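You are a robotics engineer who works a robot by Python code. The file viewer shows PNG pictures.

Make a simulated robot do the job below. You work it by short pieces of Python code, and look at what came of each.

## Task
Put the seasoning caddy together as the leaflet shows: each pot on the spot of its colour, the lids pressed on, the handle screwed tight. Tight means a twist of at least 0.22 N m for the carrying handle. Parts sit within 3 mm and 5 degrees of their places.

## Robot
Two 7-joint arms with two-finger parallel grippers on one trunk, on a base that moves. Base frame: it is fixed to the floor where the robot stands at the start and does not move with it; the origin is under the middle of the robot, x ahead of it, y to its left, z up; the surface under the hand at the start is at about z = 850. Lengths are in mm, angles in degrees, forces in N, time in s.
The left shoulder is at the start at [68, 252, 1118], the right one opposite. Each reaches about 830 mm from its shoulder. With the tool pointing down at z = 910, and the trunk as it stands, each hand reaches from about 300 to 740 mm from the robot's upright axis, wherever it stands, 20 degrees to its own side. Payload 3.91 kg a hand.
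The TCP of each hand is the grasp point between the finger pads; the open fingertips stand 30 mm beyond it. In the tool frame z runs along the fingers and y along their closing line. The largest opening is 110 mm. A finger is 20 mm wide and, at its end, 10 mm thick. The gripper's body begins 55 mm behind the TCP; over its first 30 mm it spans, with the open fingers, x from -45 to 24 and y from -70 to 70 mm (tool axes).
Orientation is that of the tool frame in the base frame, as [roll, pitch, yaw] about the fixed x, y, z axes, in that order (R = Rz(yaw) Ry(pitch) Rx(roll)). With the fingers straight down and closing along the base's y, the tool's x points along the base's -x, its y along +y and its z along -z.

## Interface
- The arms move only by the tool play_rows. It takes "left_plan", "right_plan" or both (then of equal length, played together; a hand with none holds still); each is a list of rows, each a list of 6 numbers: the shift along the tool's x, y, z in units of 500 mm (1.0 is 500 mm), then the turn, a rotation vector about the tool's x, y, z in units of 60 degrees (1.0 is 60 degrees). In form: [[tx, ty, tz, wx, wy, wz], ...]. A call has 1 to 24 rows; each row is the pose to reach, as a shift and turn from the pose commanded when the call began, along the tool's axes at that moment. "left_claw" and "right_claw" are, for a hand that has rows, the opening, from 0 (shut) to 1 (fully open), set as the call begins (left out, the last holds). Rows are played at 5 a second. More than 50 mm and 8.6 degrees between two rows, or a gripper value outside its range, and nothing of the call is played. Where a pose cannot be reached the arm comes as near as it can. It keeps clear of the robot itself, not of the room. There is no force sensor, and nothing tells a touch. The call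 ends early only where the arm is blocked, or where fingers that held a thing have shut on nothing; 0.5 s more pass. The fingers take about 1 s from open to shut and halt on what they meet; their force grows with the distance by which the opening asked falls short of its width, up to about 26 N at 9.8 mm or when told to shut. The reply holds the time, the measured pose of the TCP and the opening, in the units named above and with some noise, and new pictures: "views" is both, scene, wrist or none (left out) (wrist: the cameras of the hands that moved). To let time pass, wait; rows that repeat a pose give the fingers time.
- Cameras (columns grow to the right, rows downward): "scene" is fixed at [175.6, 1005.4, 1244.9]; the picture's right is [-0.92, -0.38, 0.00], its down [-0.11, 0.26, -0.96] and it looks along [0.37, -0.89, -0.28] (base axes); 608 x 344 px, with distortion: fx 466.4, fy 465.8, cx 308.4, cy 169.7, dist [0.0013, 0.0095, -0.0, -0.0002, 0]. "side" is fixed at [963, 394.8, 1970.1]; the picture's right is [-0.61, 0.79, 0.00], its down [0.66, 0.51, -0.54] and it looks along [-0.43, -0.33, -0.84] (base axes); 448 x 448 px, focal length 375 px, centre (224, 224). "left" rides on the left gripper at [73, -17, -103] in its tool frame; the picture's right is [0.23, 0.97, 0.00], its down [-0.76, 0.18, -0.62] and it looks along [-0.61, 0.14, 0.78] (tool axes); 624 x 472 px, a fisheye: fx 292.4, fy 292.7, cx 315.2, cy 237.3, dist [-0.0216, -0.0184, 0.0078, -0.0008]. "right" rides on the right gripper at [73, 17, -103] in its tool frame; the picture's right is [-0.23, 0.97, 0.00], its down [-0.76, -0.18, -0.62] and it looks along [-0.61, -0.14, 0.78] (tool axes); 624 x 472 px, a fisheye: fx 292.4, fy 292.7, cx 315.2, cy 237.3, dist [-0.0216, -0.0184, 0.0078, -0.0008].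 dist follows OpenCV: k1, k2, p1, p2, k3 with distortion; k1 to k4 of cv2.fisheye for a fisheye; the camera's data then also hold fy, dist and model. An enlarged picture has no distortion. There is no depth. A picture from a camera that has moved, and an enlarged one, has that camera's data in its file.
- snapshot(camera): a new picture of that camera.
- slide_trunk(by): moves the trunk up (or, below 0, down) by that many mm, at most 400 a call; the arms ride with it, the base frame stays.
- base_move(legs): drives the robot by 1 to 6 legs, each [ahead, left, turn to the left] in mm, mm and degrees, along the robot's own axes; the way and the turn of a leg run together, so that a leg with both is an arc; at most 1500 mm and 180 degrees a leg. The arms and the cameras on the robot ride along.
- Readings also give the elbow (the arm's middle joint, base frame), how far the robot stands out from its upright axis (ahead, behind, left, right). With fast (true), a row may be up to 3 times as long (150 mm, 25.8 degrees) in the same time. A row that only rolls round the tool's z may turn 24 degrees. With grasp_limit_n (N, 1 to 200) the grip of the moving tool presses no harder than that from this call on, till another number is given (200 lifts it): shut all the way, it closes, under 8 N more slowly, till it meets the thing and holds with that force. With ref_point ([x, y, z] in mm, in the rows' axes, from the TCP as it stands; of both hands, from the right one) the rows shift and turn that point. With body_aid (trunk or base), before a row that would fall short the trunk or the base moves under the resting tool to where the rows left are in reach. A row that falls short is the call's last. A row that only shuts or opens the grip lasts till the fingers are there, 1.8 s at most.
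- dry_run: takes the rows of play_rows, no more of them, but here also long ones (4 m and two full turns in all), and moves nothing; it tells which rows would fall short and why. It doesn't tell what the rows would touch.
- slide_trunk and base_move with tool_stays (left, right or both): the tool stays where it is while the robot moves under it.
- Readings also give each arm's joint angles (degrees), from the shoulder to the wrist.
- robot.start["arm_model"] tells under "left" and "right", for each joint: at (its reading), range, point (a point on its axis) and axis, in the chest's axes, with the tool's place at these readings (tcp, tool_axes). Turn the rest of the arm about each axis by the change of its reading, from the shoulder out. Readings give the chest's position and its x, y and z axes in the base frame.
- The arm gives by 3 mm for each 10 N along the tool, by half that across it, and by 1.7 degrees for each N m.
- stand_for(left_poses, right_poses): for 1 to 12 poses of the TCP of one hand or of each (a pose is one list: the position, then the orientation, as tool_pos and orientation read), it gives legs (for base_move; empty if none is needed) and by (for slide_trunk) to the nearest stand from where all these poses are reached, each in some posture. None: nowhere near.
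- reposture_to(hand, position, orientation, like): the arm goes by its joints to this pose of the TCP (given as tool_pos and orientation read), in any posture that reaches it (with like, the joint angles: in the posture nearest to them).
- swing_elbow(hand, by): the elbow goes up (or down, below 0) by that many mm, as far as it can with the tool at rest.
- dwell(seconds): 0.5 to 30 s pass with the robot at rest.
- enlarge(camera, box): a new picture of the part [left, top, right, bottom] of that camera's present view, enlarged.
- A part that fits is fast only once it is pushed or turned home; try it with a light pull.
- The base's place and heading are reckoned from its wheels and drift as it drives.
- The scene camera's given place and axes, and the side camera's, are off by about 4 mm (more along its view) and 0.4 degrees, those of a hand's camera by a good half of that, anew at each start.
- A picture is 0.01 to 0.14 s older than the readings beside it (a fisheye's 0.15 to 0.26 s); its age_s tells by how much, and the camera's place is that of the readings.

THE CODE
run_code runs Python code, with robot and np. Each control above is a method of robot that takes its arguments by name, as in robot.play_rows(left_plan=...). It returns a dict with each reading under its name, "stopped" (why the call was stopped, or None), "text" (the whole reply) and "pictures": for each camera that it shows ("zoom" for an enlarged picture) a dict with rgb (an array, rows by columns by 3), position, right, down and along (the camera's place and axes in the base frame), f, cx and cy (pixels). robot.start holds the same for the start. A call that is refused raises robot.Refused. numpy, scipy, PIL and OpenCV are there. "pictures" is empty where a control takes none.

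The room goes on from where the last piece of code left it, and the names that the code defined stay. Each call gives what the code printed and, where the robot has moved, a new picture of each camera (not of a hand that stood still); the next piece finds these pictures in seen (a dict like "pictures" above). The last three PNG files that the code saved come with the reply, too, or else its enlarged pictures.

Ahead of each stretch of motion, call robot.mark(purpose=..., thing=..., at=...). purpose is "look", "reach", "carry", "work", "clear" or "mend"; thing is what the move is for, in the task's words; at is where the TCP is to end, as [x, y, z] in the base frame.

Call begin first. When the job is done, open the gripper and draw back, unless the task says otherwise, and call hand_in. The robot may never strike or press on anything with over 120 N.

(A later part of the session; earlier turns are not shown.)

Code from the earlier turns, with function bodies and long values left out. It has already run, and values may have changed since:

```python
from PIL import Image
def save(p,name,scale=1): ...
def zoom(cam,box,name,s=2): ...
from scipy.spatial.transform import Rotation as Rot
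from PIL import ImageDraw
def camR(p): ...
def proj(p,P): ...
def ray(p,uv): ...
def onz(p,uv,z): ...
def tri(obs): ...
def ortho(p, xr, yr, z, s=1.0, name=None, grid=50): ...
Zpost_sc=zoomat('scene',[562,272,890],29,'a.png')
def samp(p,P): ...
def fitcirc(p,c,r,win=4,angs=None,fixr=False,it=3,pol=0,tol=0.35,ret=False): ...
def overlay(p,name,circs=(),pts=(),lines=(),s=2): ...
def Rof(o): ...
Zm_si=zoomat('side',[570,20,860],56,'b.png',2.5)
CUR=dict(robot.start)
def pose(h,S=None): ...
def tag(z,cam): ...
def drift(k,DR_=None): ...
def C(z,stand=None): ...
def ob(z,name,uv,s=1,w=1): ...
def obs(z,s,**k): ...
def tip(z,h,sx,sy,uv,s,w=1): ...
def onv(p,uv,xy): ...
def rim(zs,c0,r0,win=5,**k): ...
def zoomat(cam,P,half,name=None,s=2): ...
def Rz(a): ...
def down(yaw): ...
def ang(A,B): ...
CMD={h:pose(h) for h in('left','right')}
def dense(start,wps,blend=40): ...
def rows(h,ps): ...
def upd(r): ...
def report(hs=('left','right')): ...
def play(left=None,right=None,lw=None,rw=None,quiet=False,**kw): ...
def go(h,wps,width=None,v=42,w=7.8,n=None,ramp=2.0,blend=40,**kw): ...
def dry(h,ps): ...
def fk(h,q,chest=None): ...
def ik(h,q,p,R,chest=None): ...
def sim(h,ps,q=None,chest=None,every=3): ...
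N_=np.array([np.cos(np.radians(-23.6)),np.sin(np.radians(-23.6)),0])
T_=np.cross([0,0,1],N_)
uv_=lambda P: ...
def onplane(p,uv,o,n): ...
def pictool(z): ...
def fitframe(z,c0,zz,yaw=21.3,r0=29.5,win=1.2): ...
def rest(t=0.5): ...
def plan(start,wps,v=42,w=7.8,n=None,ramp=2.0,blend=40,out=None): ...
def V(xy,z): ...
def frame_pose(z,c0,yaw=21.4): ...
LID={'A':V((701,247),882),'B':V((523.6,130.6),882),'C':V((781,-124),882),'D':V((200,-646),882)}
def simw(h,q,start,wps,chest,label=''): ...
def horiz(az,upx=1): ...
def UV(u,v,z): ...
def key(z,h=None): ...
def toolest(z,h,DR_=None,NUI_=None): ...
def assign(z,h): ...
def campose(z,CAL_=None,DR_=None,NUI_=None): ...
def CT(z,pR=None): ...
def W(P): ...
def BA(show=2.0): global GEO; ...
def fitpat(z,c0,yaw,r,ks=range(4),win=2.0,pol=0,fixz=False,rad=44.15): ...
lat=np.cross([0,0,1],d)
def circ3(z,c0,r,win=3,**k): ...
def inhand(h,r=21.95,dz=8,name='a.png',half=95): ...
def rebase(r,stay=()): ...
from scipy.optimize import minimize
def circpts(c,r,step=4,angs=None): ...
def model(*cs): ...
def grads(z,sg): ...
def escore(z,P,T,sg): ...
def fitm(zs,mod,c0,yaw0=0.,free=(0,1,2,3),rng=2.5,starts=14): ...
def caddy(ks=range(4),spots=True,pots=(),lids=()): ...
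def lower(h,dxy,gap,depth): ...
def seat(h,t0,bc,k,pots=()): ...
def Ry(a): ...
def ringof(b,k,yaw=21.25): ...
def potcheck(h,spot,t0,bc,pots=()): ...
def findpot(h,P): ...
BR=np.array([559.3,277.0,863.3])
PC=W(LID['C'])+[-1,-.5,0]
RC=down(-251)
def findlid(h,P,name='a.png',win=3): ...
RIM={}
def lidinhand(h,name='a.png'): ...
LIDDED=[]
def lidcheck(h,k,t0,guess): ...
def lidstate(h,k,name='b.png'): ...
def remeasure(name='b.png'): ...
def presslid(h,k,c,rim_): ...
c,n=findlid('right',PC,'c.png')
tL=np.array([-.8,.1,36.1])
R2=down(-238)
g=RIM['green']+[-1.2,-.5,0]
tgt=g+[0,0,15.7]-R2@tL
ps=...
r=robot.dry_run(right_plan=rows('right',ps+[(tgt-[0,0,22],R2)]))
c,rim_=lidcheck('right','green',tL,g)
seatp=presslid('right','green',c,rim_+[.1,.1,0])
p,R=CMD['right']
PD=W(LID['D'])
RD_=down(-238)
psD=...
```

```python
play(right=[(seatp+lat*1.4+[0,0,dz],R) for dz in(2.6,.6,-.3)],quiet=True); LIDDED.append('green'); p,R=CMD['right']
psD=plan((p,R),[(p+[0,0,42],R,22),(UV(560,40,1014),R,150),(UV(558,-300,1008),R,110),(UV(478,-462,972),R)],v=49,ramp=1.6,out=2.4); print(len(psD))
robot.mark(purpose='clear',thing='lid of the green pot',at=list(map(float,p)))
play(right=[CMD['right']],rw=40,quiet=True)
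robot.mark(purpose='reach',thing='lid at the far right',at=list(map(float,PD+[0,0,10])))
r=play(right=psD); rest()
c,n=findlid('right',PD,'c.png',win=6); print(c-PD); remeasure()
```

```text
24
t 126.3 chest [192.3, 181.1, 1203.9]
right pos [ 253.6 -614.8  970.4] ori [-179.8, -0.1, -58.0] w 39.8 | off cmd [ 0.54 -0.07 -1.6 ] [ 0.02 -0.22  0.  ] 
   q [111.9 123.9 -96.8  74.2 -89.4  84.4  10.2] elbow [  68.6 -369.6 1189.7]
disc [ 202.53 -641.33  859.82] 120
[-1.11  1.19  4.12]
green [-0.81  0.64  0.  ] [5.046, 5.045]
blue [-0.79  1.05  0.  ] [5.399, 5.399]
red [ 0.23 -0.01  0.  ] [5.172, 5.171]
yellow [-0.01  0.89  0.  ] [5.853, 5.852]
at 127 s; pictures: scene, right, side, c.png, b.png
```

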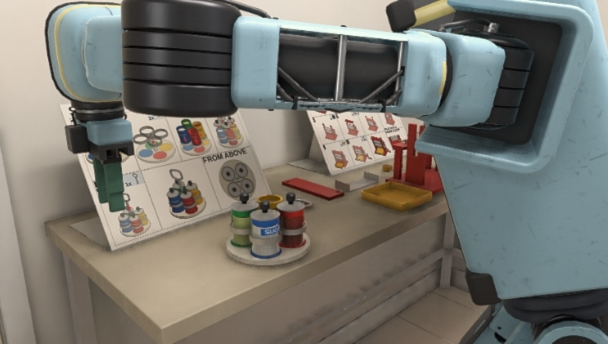

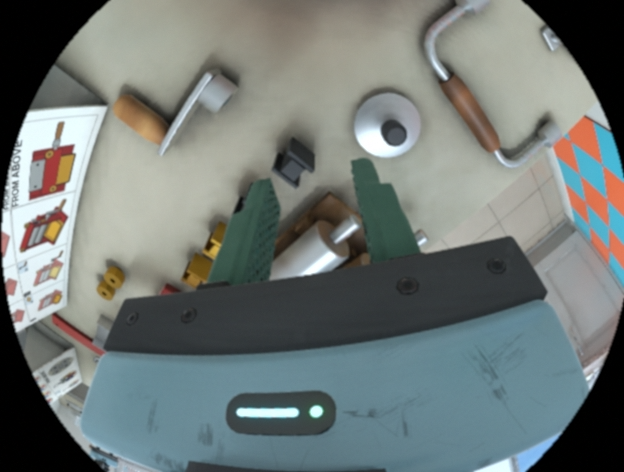

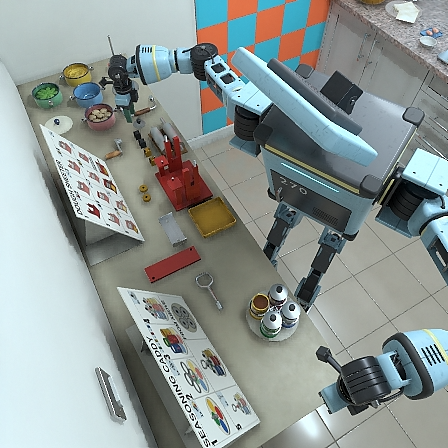

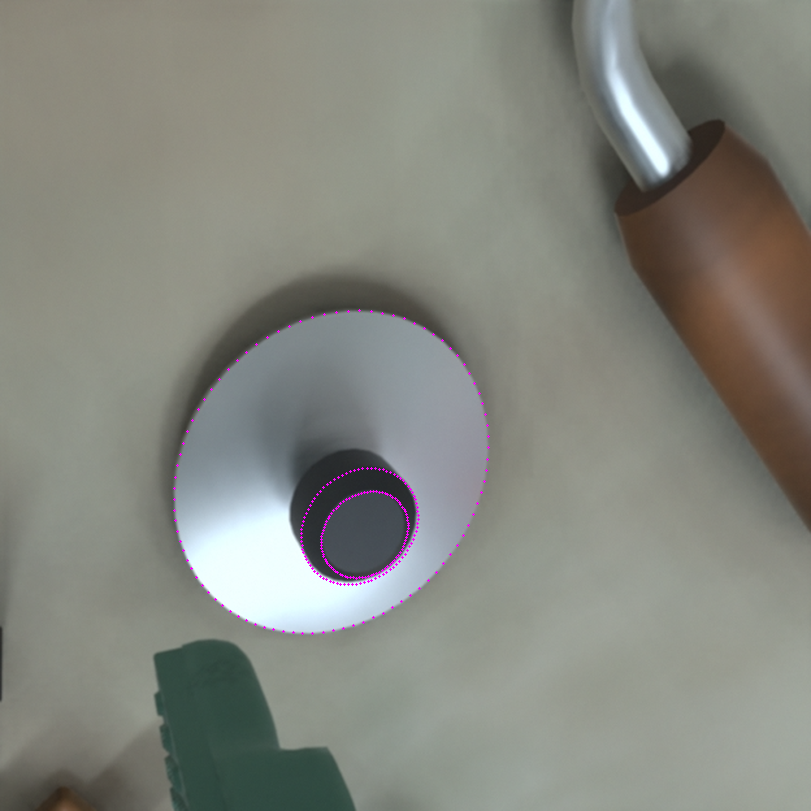

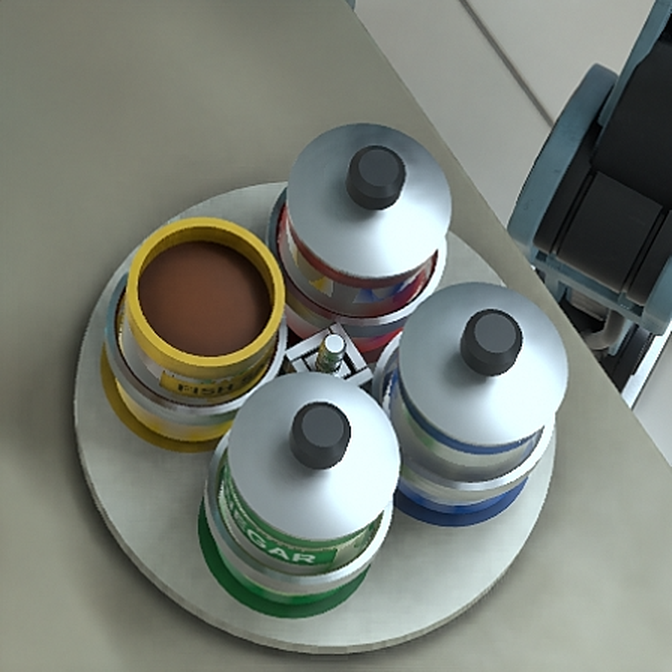

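```python
c=np.array([201.8,-640.9,884.0])
r=go('right',[(c+[0,0,55],R,28),(c+[0,0,10],R)],v=32); assert not r['stopped'] and np.linalg.norm(pose('right')[0]-CMD['right'][0])<4.5
play(right=[CMD['right']],rw=0); assert 15<CUR['right_width']<19
tL=lidinhand('right','c.png'); tL[1]=.1; assert abs(tL[0])<3.5 and 33<tL[2]<40.5
p,R=CMD['right']; g=RIM['yellow']+[-1.2,-.5,0]; tgt=g+[0,0,15.7]-R@tL
ps=plan(CMD['right'],[(V(p,985)+[12,6,0],R,55),(UV(555,-290,1005),R,120),(UV(548,40,1008),R,150),(V(tgt,1003),R,14),(tgt,R)],v=49.5,ramp=1.5,out=2); print(len(ps),[(uv_(x[0]).round().tolist(),round(x[0][2])) for x in ps])
r=robot.dry_run(right_plan=rows('right',ps[1::2]+[ps[-1],(tgt-[0,0,22],R)])); print(r['text'])
```

```text
rows 6
t 128.2 chest [192.4, 181.1, 1203.3]
right pos [ 204.5 -639.8  893.7] ori [-179.8, -0.2, -58.0] w 39.8 | off cmd [ 2.7  1.1 -0.3] [-0.06 -0.28  0.  ] 
   q [ 119.4  123.  -111.6   61.5  -87.7   75.2   -1. ] elbow [  71.9 -368.5 1160. ]
t 129.0 chest [192.4, 181.1, 1203.3]
right pos [ 203.4 -639.8  892.5] ori [-179.8, -0.2, -58.0] w 16.5 | off cmd [ 1.6  1.1 -1.5] [-0.06 -0.28  0.  ] 
   q [ 119.4  123.1 -111.6   61.4  -87.6   75.2   -1.2] elbow [  71.9 -368.5 1160. ]
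in hand [ 1.01  0.09 36.57] 94 [ 0.98  0.08 36.69] [1.92, 1.92, 1.92]
24 [([443.0, -505.0], 908), ([448.0, -497.0], 953), ([465.0, -468.0], 985), ([486.0, -425.0], 992), ([508.0, -383.0], 996), ([526.0, -339.0], 1000), ([540.0, -293.0], 1002), ([549.0, -246.0], 1005), ([552.0, -198.0], 1006), ([552.0, -150.0], 1006), ([551.0, -102.0], 1007), ([549.0, -54.0], 1007), ([544.0, -6.0], 1007), ([538.0, 41.0], 1007), ([530.0, 89.0], 1007), ([520.0, 135.0], 1007), ([508.0, 182.0], 1006), ([495.0, 228.0], 1006), ([481.0, 274.0], 1005), ([468.0, 320.0], 1005), ([455.0, 366.0], 1004), ([442.0, 413.0], 1003), ([432.0, 447.0], 996), ([432.0, 448.0], 987)]
every row is in reach
at 129 s; pictures: scene, right, side, c.png
```

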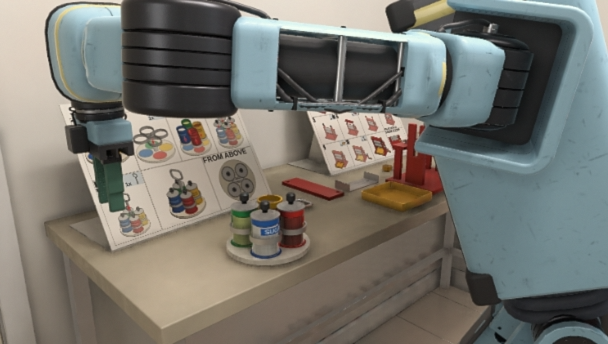

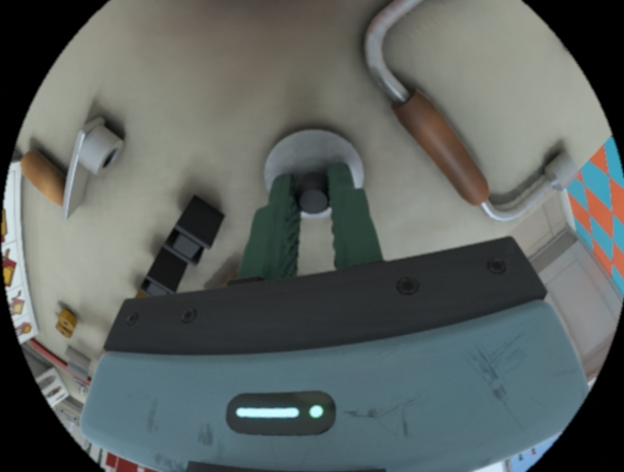

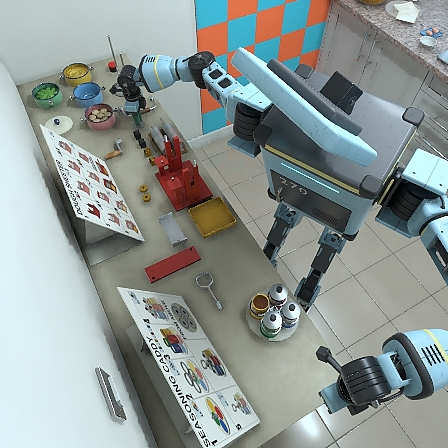

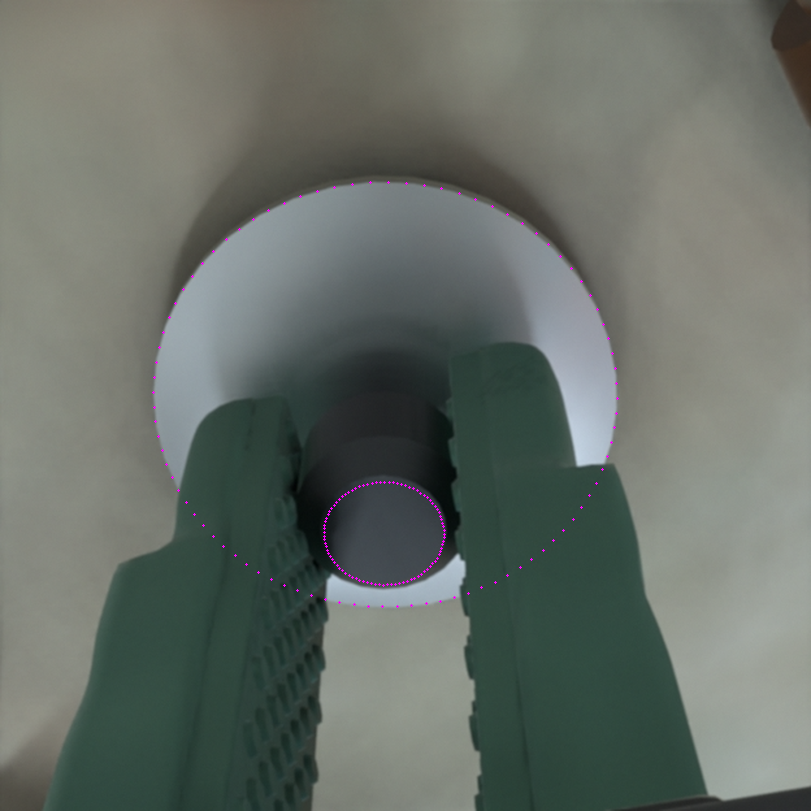

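```python
robot.mark(purpose='carry',thing='lid to the yellow pot',at=list(map(float,tgt-[0,0,13.7])))
play(right=ps); rest()
c,rim_=lidcheck('right','yellow',tL,g)
```

```text
t 134.3 chest [192.2, 180.9, 1203.8]
right pos [575.  238.2 986.9] ori [-179.8, -0.2, -58.0] w 16.5 | off cmd [-0.2   0.45 -0.17] [-0.06 -0.28  0.  ] 
   q [108.2   6.9 -91.3  96.5 -92.2  88.9 149.6] elbow [ 553.9  -69.8 1187.1]
in hand [ 1.87  0.39 35.55] 92 [ 1.73  0.28 35.88] [1.905, 1.905, 1.905]
rim [576.45 236.51 935.22] -0.05 [1.125, 1.125, 1.125, 1.125] disc-rim [-0.58 -0.55 16.3 ]
scene disc-rim [-1.86  2.02 16.3 ] lat -0.7098853411833795 hand lat -0.7719230115751983
at 135 s; pictures: scene, right, side, a.png, b.png
```

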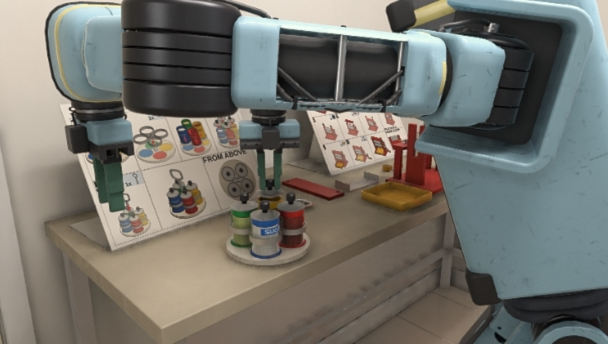

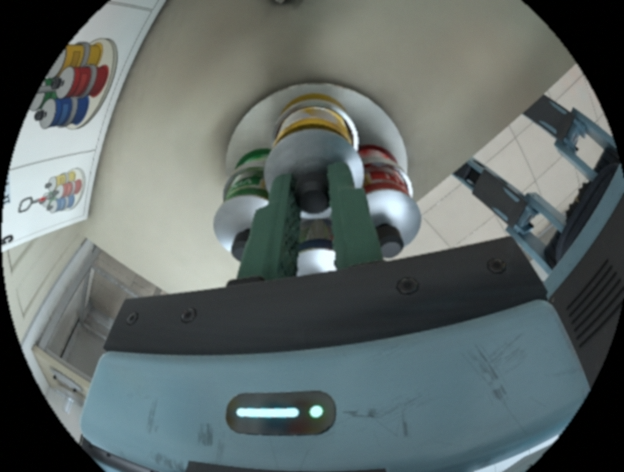

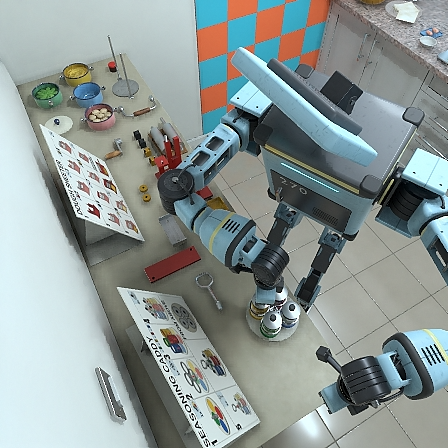

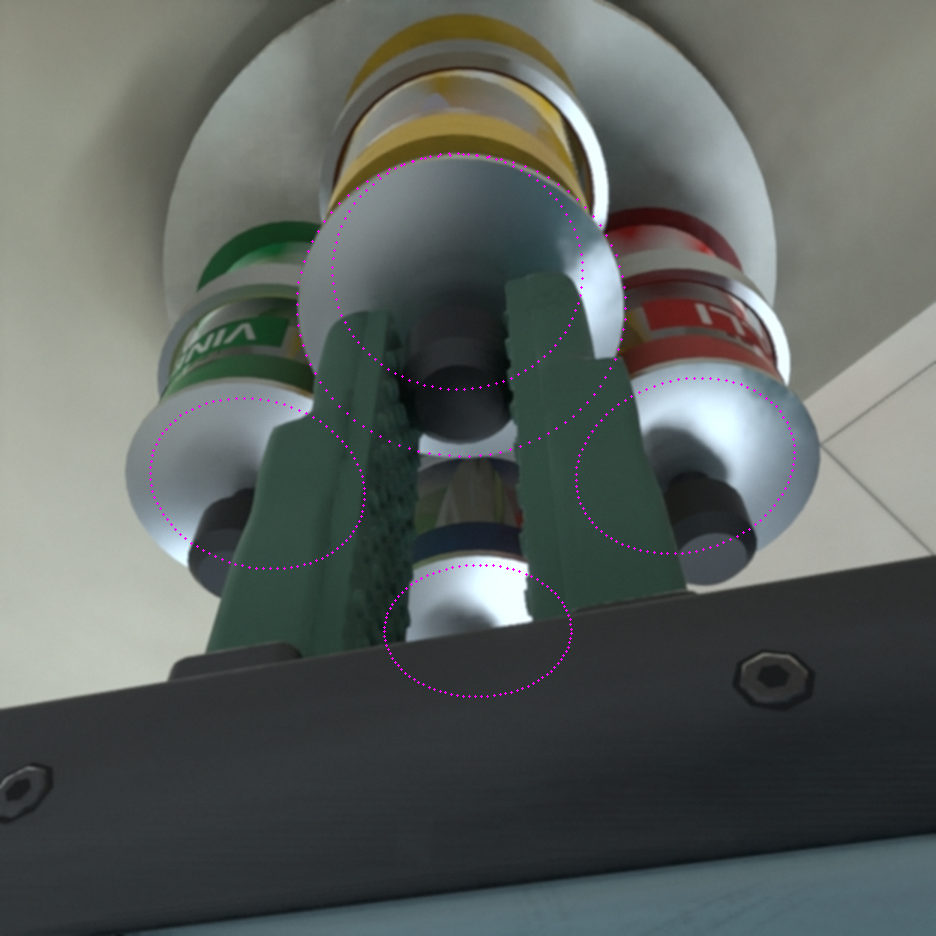

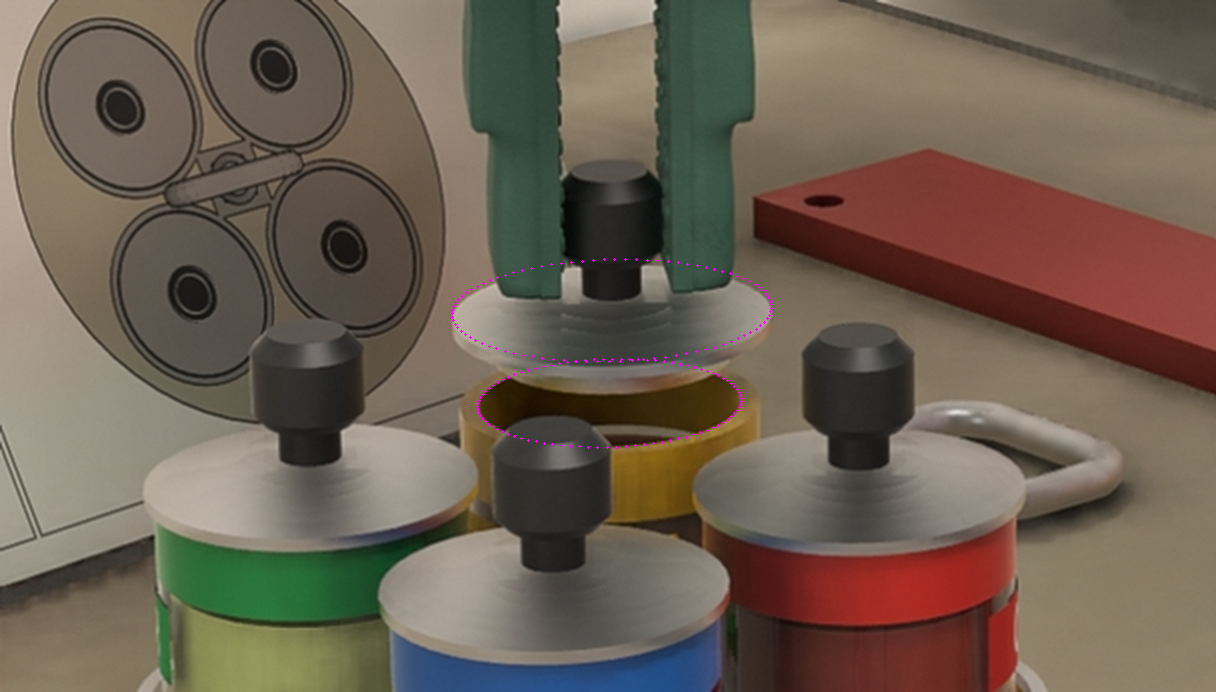

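```python
p,R=CMD['right']; c=p+R@(tL+[0,.1,0]); print(c-rim_)
seatp=presslid('right','yellow',c,rim_)
```

```text
[-0.88  0.28 15.28]
t 136.6 chest [190.7, 179.7, 1204.0]
right pos [576.6 238.4 973.3] ori [-179.7, -0.3, -57.9] w 16.5 | off cmd [0.52 0.93 6.92] [-0.1  -0.41  0.1 ] 
   q [107.    6.7 -92.3  96.  -93.7  87.8 149.2] elbow [ 551.6  -71.1 1176.9]
disc - rim0 [0.25 0.   1.76] [1.787, 1.786]  pot lift 11.21 [1.721, 1.577]
disc - rim0 [-0.45  0.    5.14] [1.729, 1.729]  pot lift -3.83 [1.123, 1.122]
in hand [ 1.12  0.1  36.5 ] 78 [ 1.13  0.11 36.45] [1.778, 1.778, 1.778]
at 138 s; pictures: scene, right, side, a.png, b.png
```

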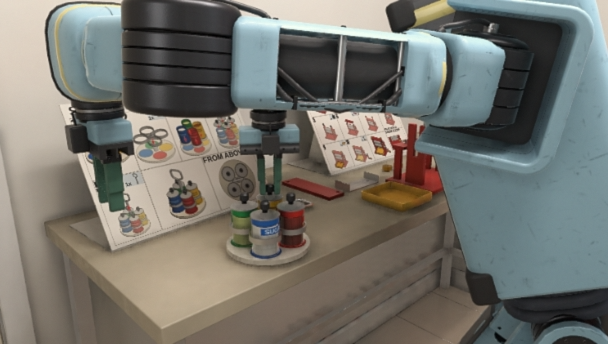

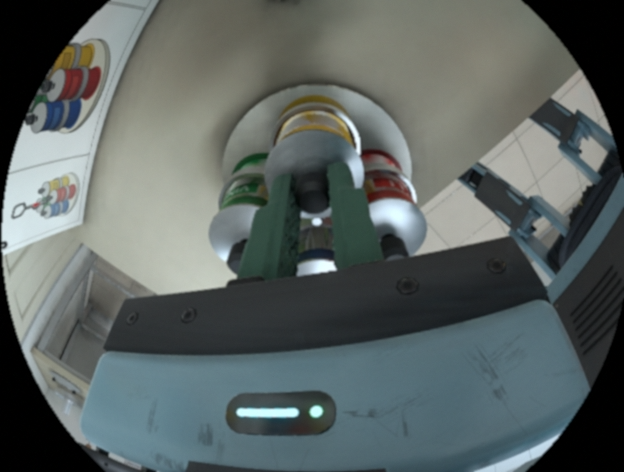

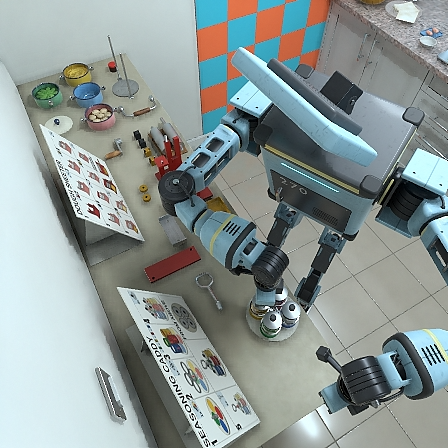

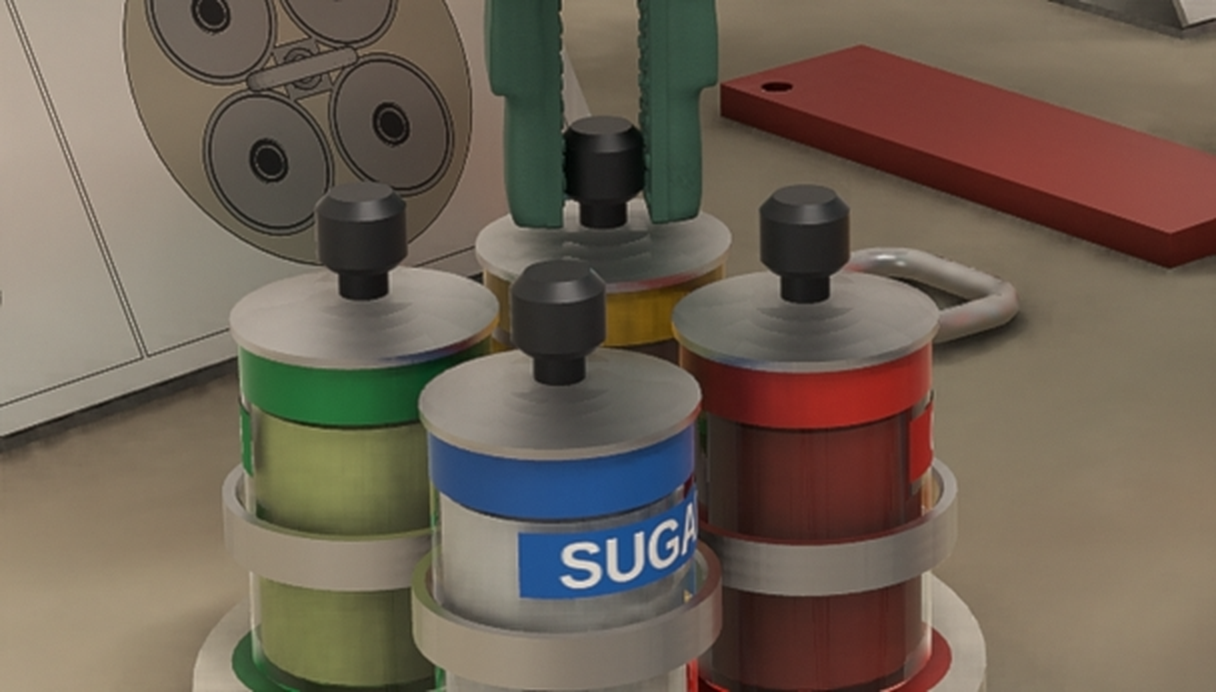

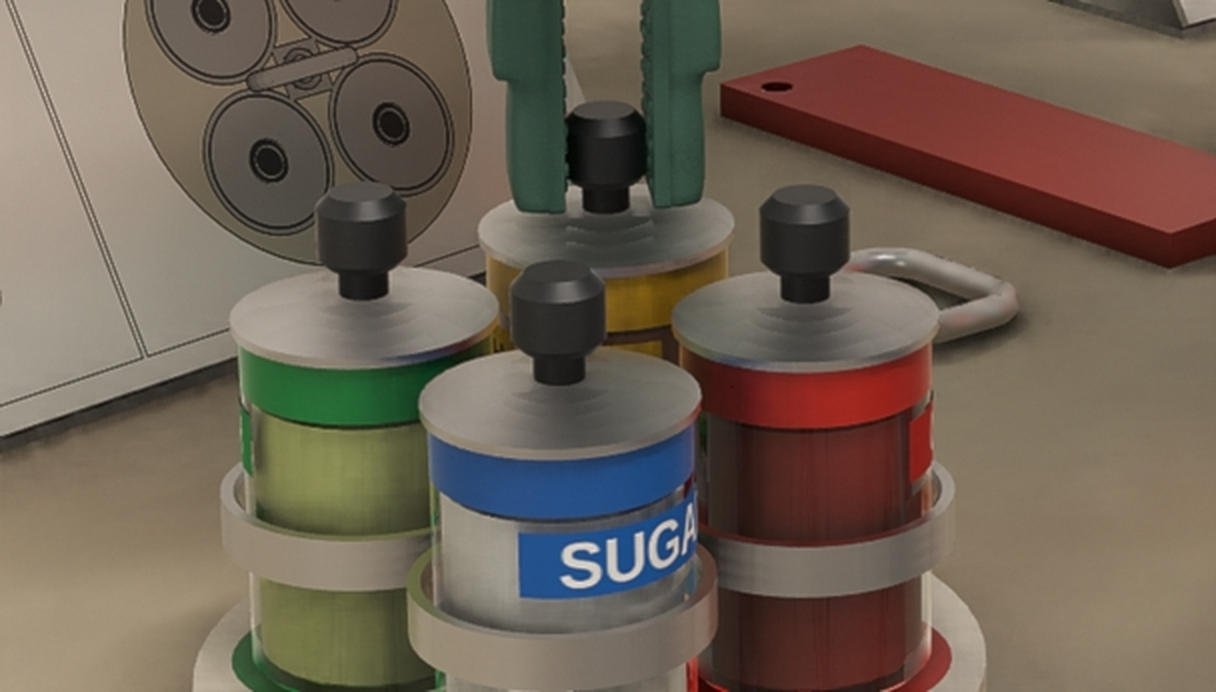

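```python
LIDDED.append('yellow')
S0,e=tri([(C(Zm_si),np.array((701,950))/2.5),(C(Zpost_sc),np.array((565,187))/2)]); print('socket',S0,e)
Zh=zoomat('side',W([612,72,856]),37); z=C(Zh)
h0=-Rz(-24)@np.array([0,1,0.])*np.cos(np.radians(2.5))-[0,0,np.sin(np.radians(2.5))]; w0=np.cross([0,0,1],h0); w0/=np.linalg.norm(w0)
def rect(z,S,h,w,name,sr=(-8,145),wr=(-34,34),s=7):
    ss=np.arange(sr[0],sr[1],1/s); ws=np.arange(wr[0],wr[1],1/s); I,_=samp(z,S+ss[None,:,None]*h+ws[:,None,None]*w); I=Image.fromarray(I.clip(0,255).astype('uint8')); D=ImageDraw.Draw(I,'RGBA')
    for a in range(0,sr[1],10): D.line([((a-sr[0])*s,0),((a-sr[0])*s,I.height)],fill=(0,255,255,80)); D.text(((a-sr[0])*s+2,2),str(a),fill=(255,0,255,255))
    for a in range(-30,31,10): D.line([(0,(a-wr[0])*s),(I.width,(a-wr[0])*s)],fill=(0,255,255,80 if a else 200))
    I.save(name)
rect(C(Zm_si),S0,h0,w0,'a.png')
def toolx(x,y): x=x/np.linalg.norm(x); y=y-x*(x@y); y/=np.linalg.norm(y); return np.c_[x,y,np.cross(x,y)]
RLg=toolx(h0,-w0); print(RLg); gL=S0+62*h0-25*RLg[:,2]
def tiltR(a): return Rot.from_rotvec(np.radians(a)*(Rz(-95)@[0,1,0])).as_matrix()   # leans +z toward azimuth -95
hH=tiltR(45)@[0,0,1.]; wH=Rz(-95)@np.array([0,1,0.]); RLh=toolx(hH,-wH); pLh=np.array([640,150,1020.])
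SH=pLh+25*RLh[:,2]-62*hH; RRh=tiltR(45)@down(-5); pRh=SH+147.5*hH; print('socket at handover',SH,'right',pRh)
q=sim('left',plan(CMD['left'],[(V((660,200),1020),RLg,80),(gL+[0,0,50],RLg),(gL,RLg)]),every=99)
psL=plan((gL,RLg),[(gL+[0,0,60],RLg,40),(pLh,RLh)]); sim('left',psL,q=q,every=4)
p,R=CMD['right']; wait=pRh+hH*100+[0,-70,0]
psR=plan((seatp,R),[(seatp+[0,0,45],R,22),(wait,tiltR(30)@down(-78))],w=8.5,ramp=1.5,out=2); print(len(psR)); q=sim('right',psR,every=6)
q=sim('right',plan(psR[-1],[(pRh+45*hH,RRh,10),(pRh,RRh)]),q=q,every=99)
q=sim('right',plan((pRh,RRh),[(V((570,230),1130),down(60)),(V(BR,1130),down(75)),(V(BR,1060),down(75))]),q=q,every=4)
dry('right',psR[2::3]+[(pRh+45*hH,RRh),(pRh,RRh),(V((570,230),1130),down(60)),(V(BR,1130),down(72)),(V(BR,1050),down(72))])
```

```text
socket [641.67 141.91 859.16] [0.2 0.2]
[[-0.41 -0.91  0.02]
 [-0.91  0.41  0.04]
 [-0.04  0.   -1.  ]]
socket at handover [642.28 176.06 958.48] right [ 633.19   72.16 1062.78]
14 [616.  84. 881.] q [ 104.   -9. -105.   70.   87.  -77.  145.] err 0.0 elbow [ 525.  362. 1152.]
3 [622. 101. 961.] q [108.   2. -96.  82.  93. -75. 148.] err 0.0 elbow [ 536.  424. 1182.]
7 [ 635.  137. 1004.] q [101.  19. -85.  93.  99. -61. 148.] err 0.0 elbow [ 519.  526. 1149.]
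10 [ 640.  150. 1020.] q [ 97.  25. -80.  95. 102. -56. 146.] err 0.0 elbow [ 506.  555. 1132.]
22
5 [ 588.  168. 1044.] q [114.  21. -88. 112. -94.  89. 115.] err 0.0 elbow [ 543. -151. 1218.]
11 [ 603.   74. 1080.] q [114.  44. -83. 123. -94.  80.  56.] err 0.0 elbow [ 485. -273. 1219.]
17 [ 619.  -21. 1116.] q [111.  62. -75. 117. -76.  76. -18.] err 0.0 elbow [ 411. -345. 1207.]
21 [ 627.  -68. 1133.] q [110.  65. -72. 109. -66.  83. -54.] err 0.0 elbow [ 396. -355. 1205.]
13 [ 633.   72. 1063.] q [  94.   53.  -70.  113.  -76.   60. -118.] err 0.0 elbow [ 447. -310. 1144.]
3 [ 615.  118. 1082.] q [ 103.   40.  -73.  110.  -78.   74. -125.] err 0.0 elbow [ 496. -256. 1170.]
7 [ 590.  180. 1108.] q [ 113.   23.  -77.  103.  -78.   89. -136.] err 0.0 elbow [ 540. -161. 1220.]
11 [ 566.  248. 1130.] q [ 121.    4.  -80.   92.  -79.  100. -154.] err 0.0 elbow [ 546.  -54. 1262.]
15 [ 559.  277. 1060.] q [ 114.    0.  -86.   92.  -85.   94. -161.] err 0.0 elbow [ 550.  -30. 1224.]
right hand would fall short: row 8, 9, 10, 11, 12 (row 8: joint 3, 7 at its end (1 is at the shoulder); short by 9.0 mm and 24.0 degrees; another posture of the arm reaches the last pose; with body_aid the robot looks for a place from which the rows are in reach)
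at 138 s; pictures: scene, side, a.png
```

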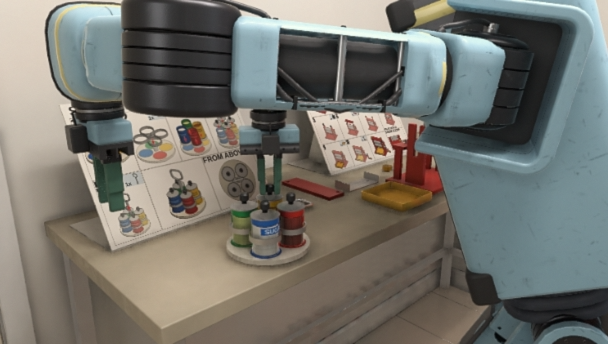

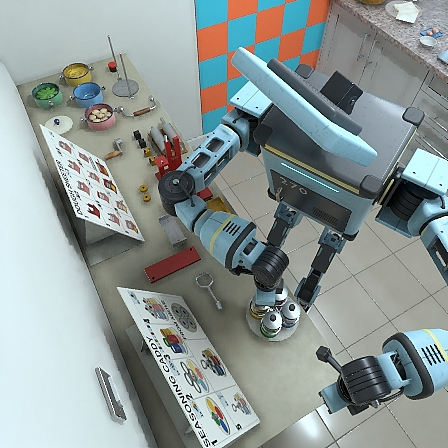

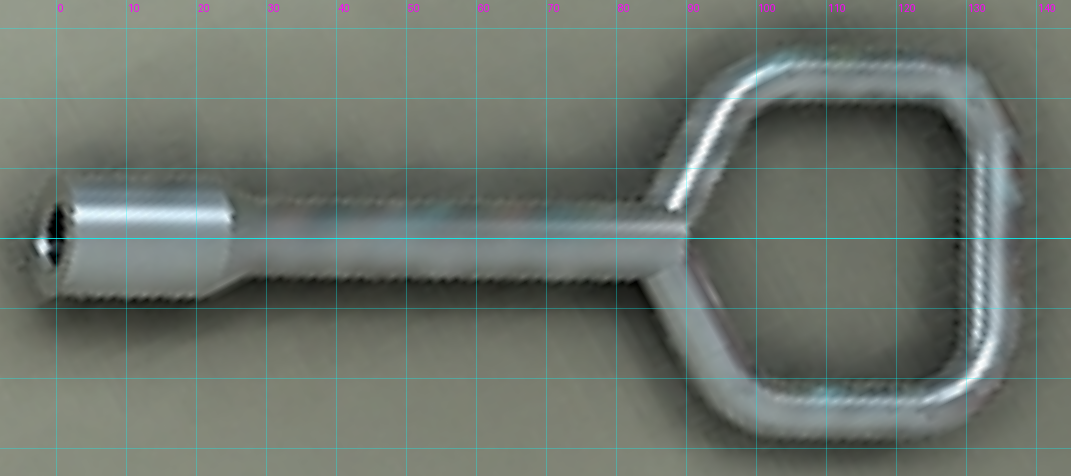

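```python
h0=-Rz(-23.65)@np.array([0,1,0.])*np.cos(np.radians(2.5))-[0,0,np.sin(np.radians(2.5))]; w0=np.cross([0,0,1],h0); w0/=np.linalg.norm(w0)
RLg=toolx(h0,-w0); gL=S0+[.2,2.2,0]+62*h0-25*RLg[:,2]; pRh=SH+149.3*hH
R=CMD['right'][1]; play(right=[(seatp+[.2,-.3,dz],R) for dz in(2.8,1,.2)],quiet=True); p,R=CMD['right']
robot.mark(purpose='clear',thing='lid of the yellow pot',at=list(map(float,wait)))
play(right=[CMD['right']],rw=38,quiet=True)
r=play(right=plan((p,R),[(p+[0,0,45],R,22),(wait,tiltR(30)@down(-68))],w=8.5,ramp=1.6,out=2.4)); assert not r['stopped']
ps=plan(CMD['left'],[(V((650,190),1020),RLg,90),(gL+[0,0,85],RLg,30),(gL+[0,0,42],RLg)]); print([x[0].round().tolist() for x in ps])
r=robot.dry_run(left_plan=rows('left',ps+[(gL,RLg),(gL+[0,0,60],RLg),(pLh,RLh)])); print(r['text']); assert 'every row' in r['text']
remeasure('c.png')
robot.mark(purpose='reach',thing='carrying handle',at=list(map(float,gL)))
play(left=ps); rest()
Zh=zoomat('left',gL-[0,0,25],130,'a.png',1.6); rect(CT(Zh),S0+[.2,2.2,0],h0,w0,'b.png')
```

```text
t 143.9 chest [191.7, 180.1, 1203.4]
right pos [ 627.   -67.4 1134.7] ori [165.0, -26.6, 115.7] w 37.9 | off cmd [-0.03  0.88  1.21] [ 0.25 -0.19  0.09] 
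   q [110.6  65.3 -72.6 108.8 -65.5  82.6 -64.2] elbow [ 394.7 -352.5 1207.1]
[[689.0, 518.0, 1030.0], [685.0, 486.0, 1029.0], [681.0, 446.0, 1028.0], [676.0, 407.0, 1026.0], [671.0, 368.0, 1025.0], [667.0, 329.0, 1024.0], [662.0, 290.0, 1023.0], [657.0, 250.0, 1022.0], [651.0, 212.0, 1018.0], [643.0, 174.0, 1008.0], [634.0, 139.0, 994.0], [623.0, 105.0, 976.0], [617.0, 87.0, 947.0], [617.0, 86.0, 927.0], [617.0, 86.0, 923.0]]
every row is in reach
green [-0.87  0.6   0.  ] [4.995, 4.994]
blue [-0.78  1.09  0.  ] [5.328, 5.327]
red [ 0.22 -0.01  0.  ] [5.01, 5.01]
yellow [0.41 0.9  0.  ] [4.754, 4.754]
t 147.4 chest [191.6, 179.0, 1201.9]
left pos [616.6  84.3 923.8] ori [180.0, 2.2, -113.8] w 37.6 | off cmd [ 0.02 -2.07  0.37] [-0.27  0.12 -0.15] 
   q [ 107.9   -8.2 -102.1   73.    90.1  -80.   145.7] elbow [ 529.   366.5 1176.4]
at 148 s; pictures: scene, right, left, side, c.png, a.png, b.png
```

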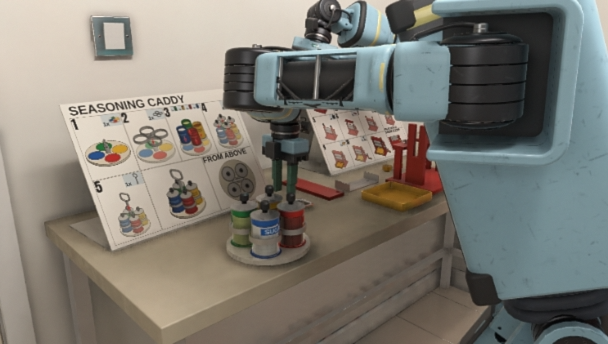

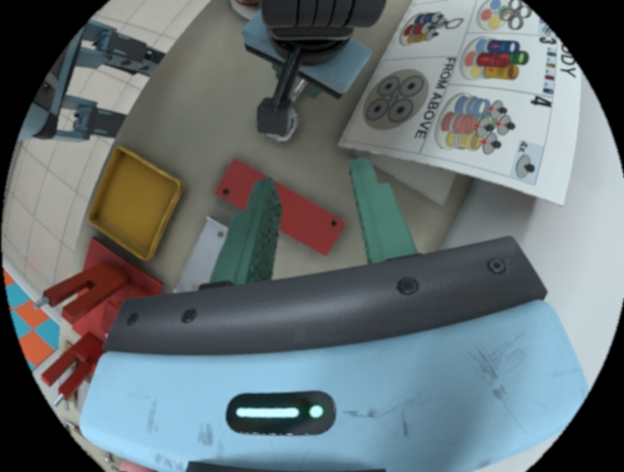

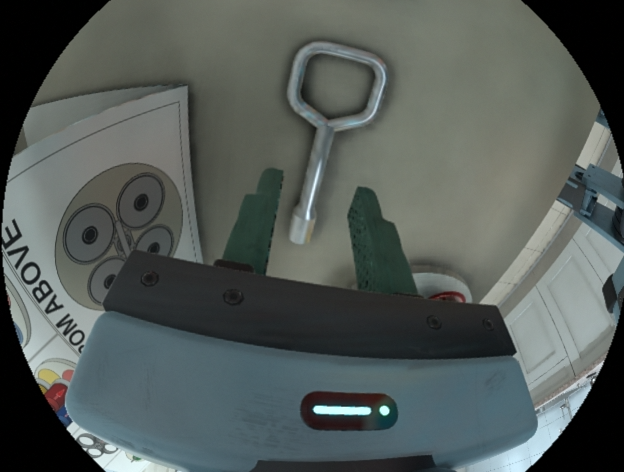

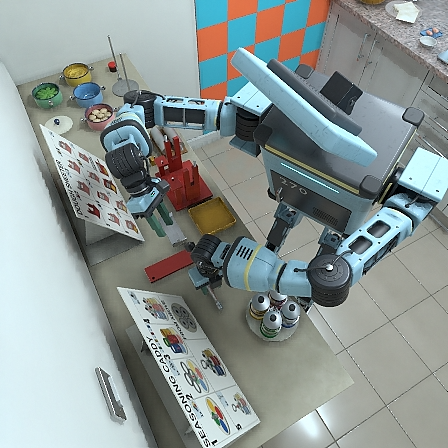

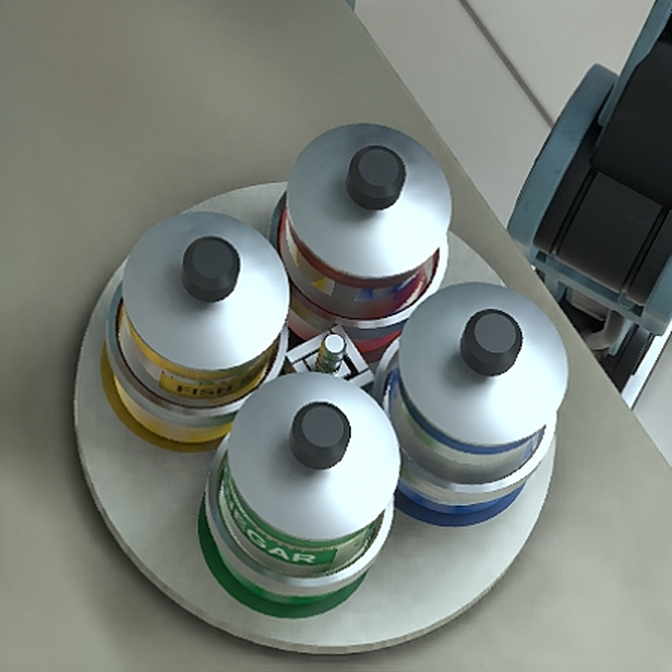

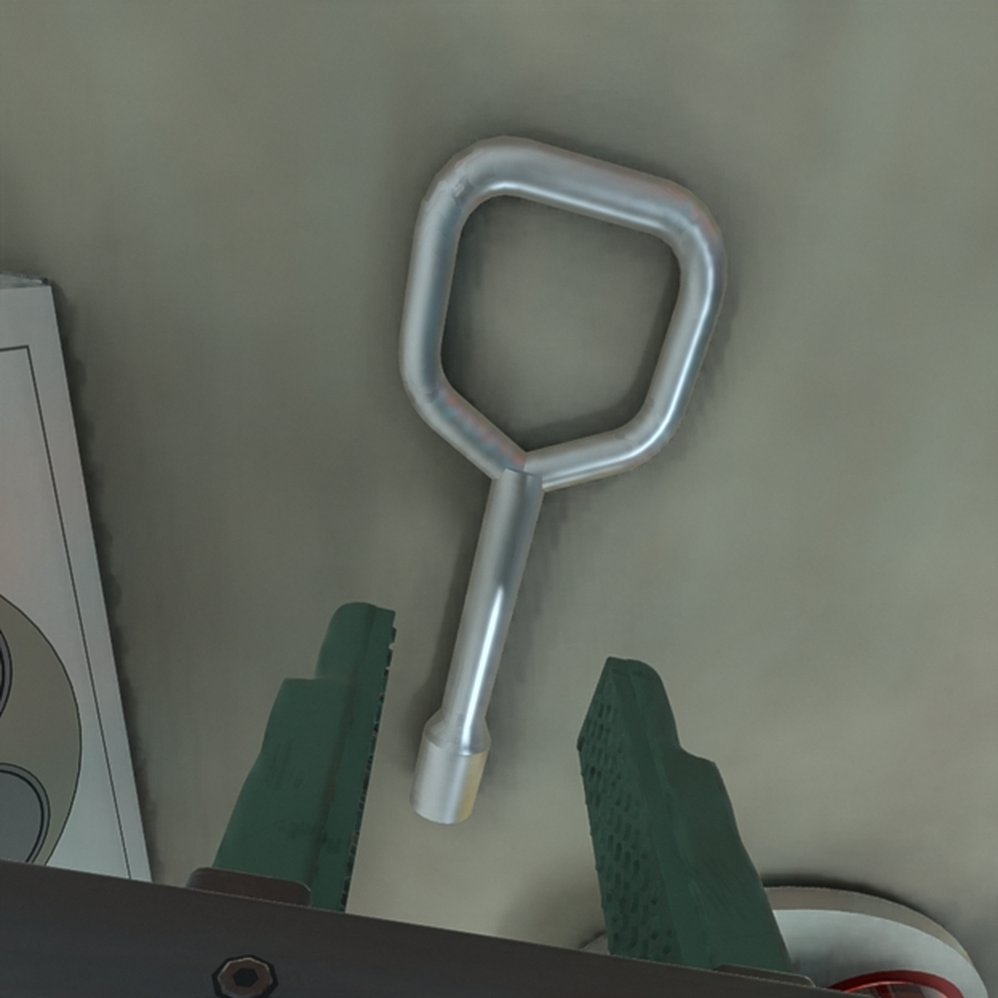

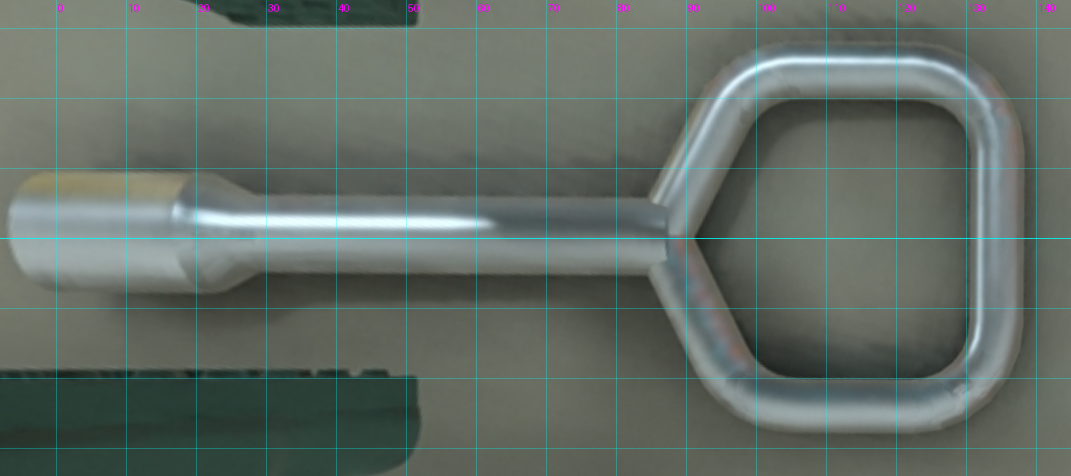

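```python
gL=gL-0.5*w0
r=go('left',[(gL,RLg)],v=22); assert not r['stopped']
play(left=[CMD['left']],lw=0)
def handlemod(z,S,h,w):
    "silhouette points and tangents of the handle as seen from this camera"
    o=z['position']; P=[];T=[]
    for A,Bq,r,n in((S+1*h,S+21*h,8.5,14),(S+29*h,S+83*h,5.5,30),(S+104*h+24*w,S+124*h+24*w,4,12),(S+104*h-24*w,S+124*h-24*w,4,12),(S+134.2*h-14*w,S+134.2*h+14*w,4,14),(S+90*h+6.2*w,S+95.5*h+17*w,4,8),(S+90*h-6.2*w,S+95.5*h-17*w,4,8)):
        t=(Bq-A)/np.linalg.norm(Bq-A); X=np.linspace(A,Bq,n); m=np.cross(t,A-o); m/=np.linalg.norm(m)
        P+=[X+r*m,X-r*m]; T+=[np.tile(t,(2*n,1))]
    v=o-S; v=v-h*(v@h); v/=np.linalg.norm(v); m=np.cross(h,v); a=np.radians(np.linspace(-80,80,14))[:,None]
    P.append(S+8.5*(np.cos(a)*v+np.sin(a)*m)); T.append(-np.sin(a)*v+np.cos(a)*m)
    return np.vstack(P),np.vstack(T)
def fithandle(zs,S,h,w,rng=1.5,starts=10,piv=70):
    g=np.random.default_rng(2); c0=S+piv*h
    def un(x): Q=Rot.from_rotvec(np.radians(x[3:])).as_matrix(); return c0+x[:3]-piv*(Q@h),Q@h,Q@w
    f=lambda x,sg:-sum(escore(z,*handlemod(z,*un(x)),sg) for z in zs)+0.0004*(x@x)
    opt=lambda x,sg,st:minimize(f,x,args=(sg,),method='Nelder-Mead',options=dict(initial_simplex=np.vstack([x,x+st*np.eye(6)]),xatol=.03,fatol=2e-4))
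    out=sorted([opt(opt(g.uniform(-rng,rng,6)*(i>0),2.0,1).x,1.0,.3) for i in range(starts)],key=lambda s:s.fun)
    for s in out[:3]: print('  ',s.x,round(-s.fun,3))
    return un(out[0].x)
def showh(z,S,h,w,name,s=1.5,extra=()):
    I=Image.fromarray(np.asarray(z['rgb']).astype('uint8')); I=I.resize((int(I.width*s),int(I.height*s)),Image.LANCZOS); D=ImageDraw.Draw(I)
    for u,v in proj(z,np.vstack([handlemod(z,S,h,w)[0],*extra]))*s: D.ellipse([u-1,v-1,u+1,v+1],fill=(255,0,255))
    I.save(name)
p,R=CMD['left']; z=CT(zoomat('left',p+R@[15,0,25],140)); Hh=fithandle([z],p+R@[-62,0,25],R[:,0],-R[:,1],rng=1,starts=5); showh(z,*Hh,'a.png')
HL=(R.T@(Hh[0]-p),R.T@Hh[1],R.T@Hh[2]); print(HL)
```

```text
rows 5
t 149.1 chest [191.6, 179.2, 1201.9]
left pos [617.   85.1 883.9] ori [-180.0, 2.2, -113.8] w 37.6 | off cmd [ 0.88 -1.47  2.47] [-0.27  0.12 -0.15] 
   q [ 103.5   -9.1 -104.2   70.3   87.   -77.3  144.9] elbow [ 526.   362.6 1153.2]
t 149.9 chest [191.6, 179.1, 1201.9]
left pos [616.9  85.  883.9] ori [-180.0, 2.2, -113.8] w 13.3 | off cmd [ 0.78 -1.57  2.47] [-0.27  0.12 -0.15] 
   q [ 103.5   -9.1 -104.2   70.3   87.   -77.3  144.9] elbow [ 526.   362.6 1153.2]
   [ 0.15  0.15  0.45  0.62 -2.29 -0.39] 1.813
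   [ 0.18  0.15  0.4   1.1  -1.53 -0.33] 1.812
   [ 0.18  0.15  0.39  1.13 -1.48 -0.32] 1.811
(array([-62.19,  -0.42,  22.74]), array([1.  , 0.  , 0.03]), array([ 0.01, -1.  , -0.03]))
at 150 s; pictures: scene, left, side, a.png
```

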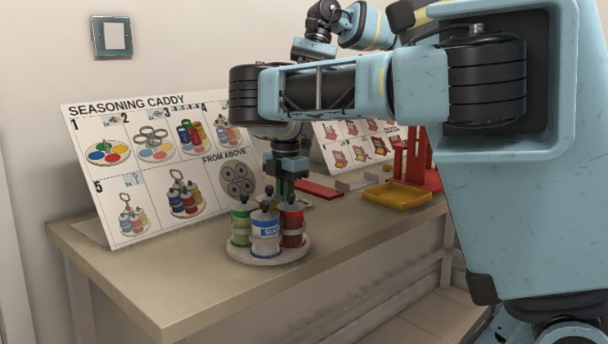

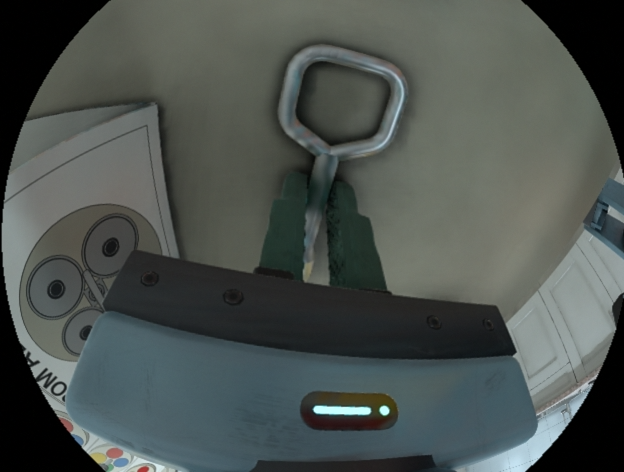

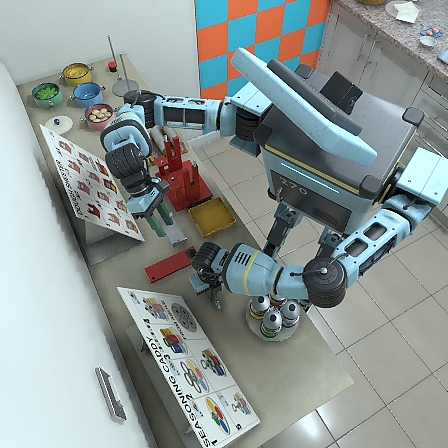

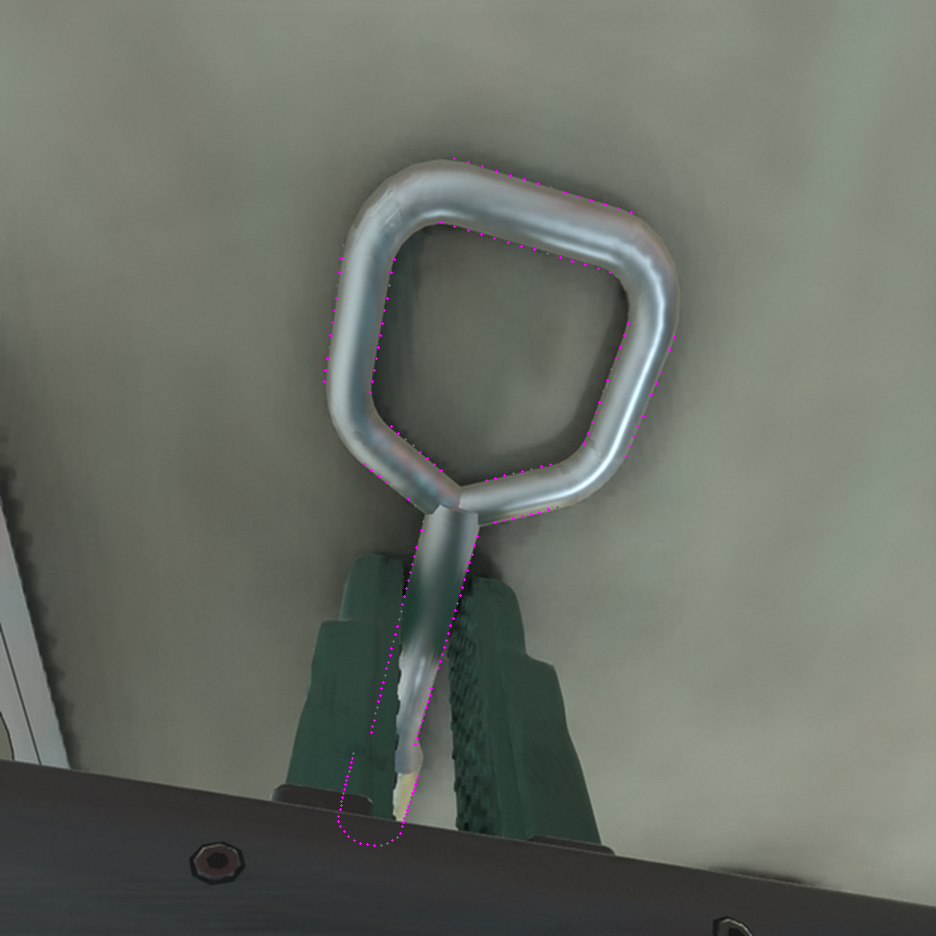

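```python
rest(); report(['left'])
z=CT(zoomat('left',p+R@[0,0,25],55,'a.png',1.5)); zoomat('scene',W([616,80,880]),29,'b.png');
```

```text
left pos [616.9  85.  883.9] ori [-180.0, 2.2, -113.8] w 13.3 | off cmd [ 0.78 -1.57  2.47] [-0.27  0.12 -0.15] 
   q [ 103.5   -9.1 -104.2   70.3   87.   -77.3  144.9] elbow [ 527.   361.7 1149.5]
at 150 s; pictures: scene, side, a.png, b.png
```

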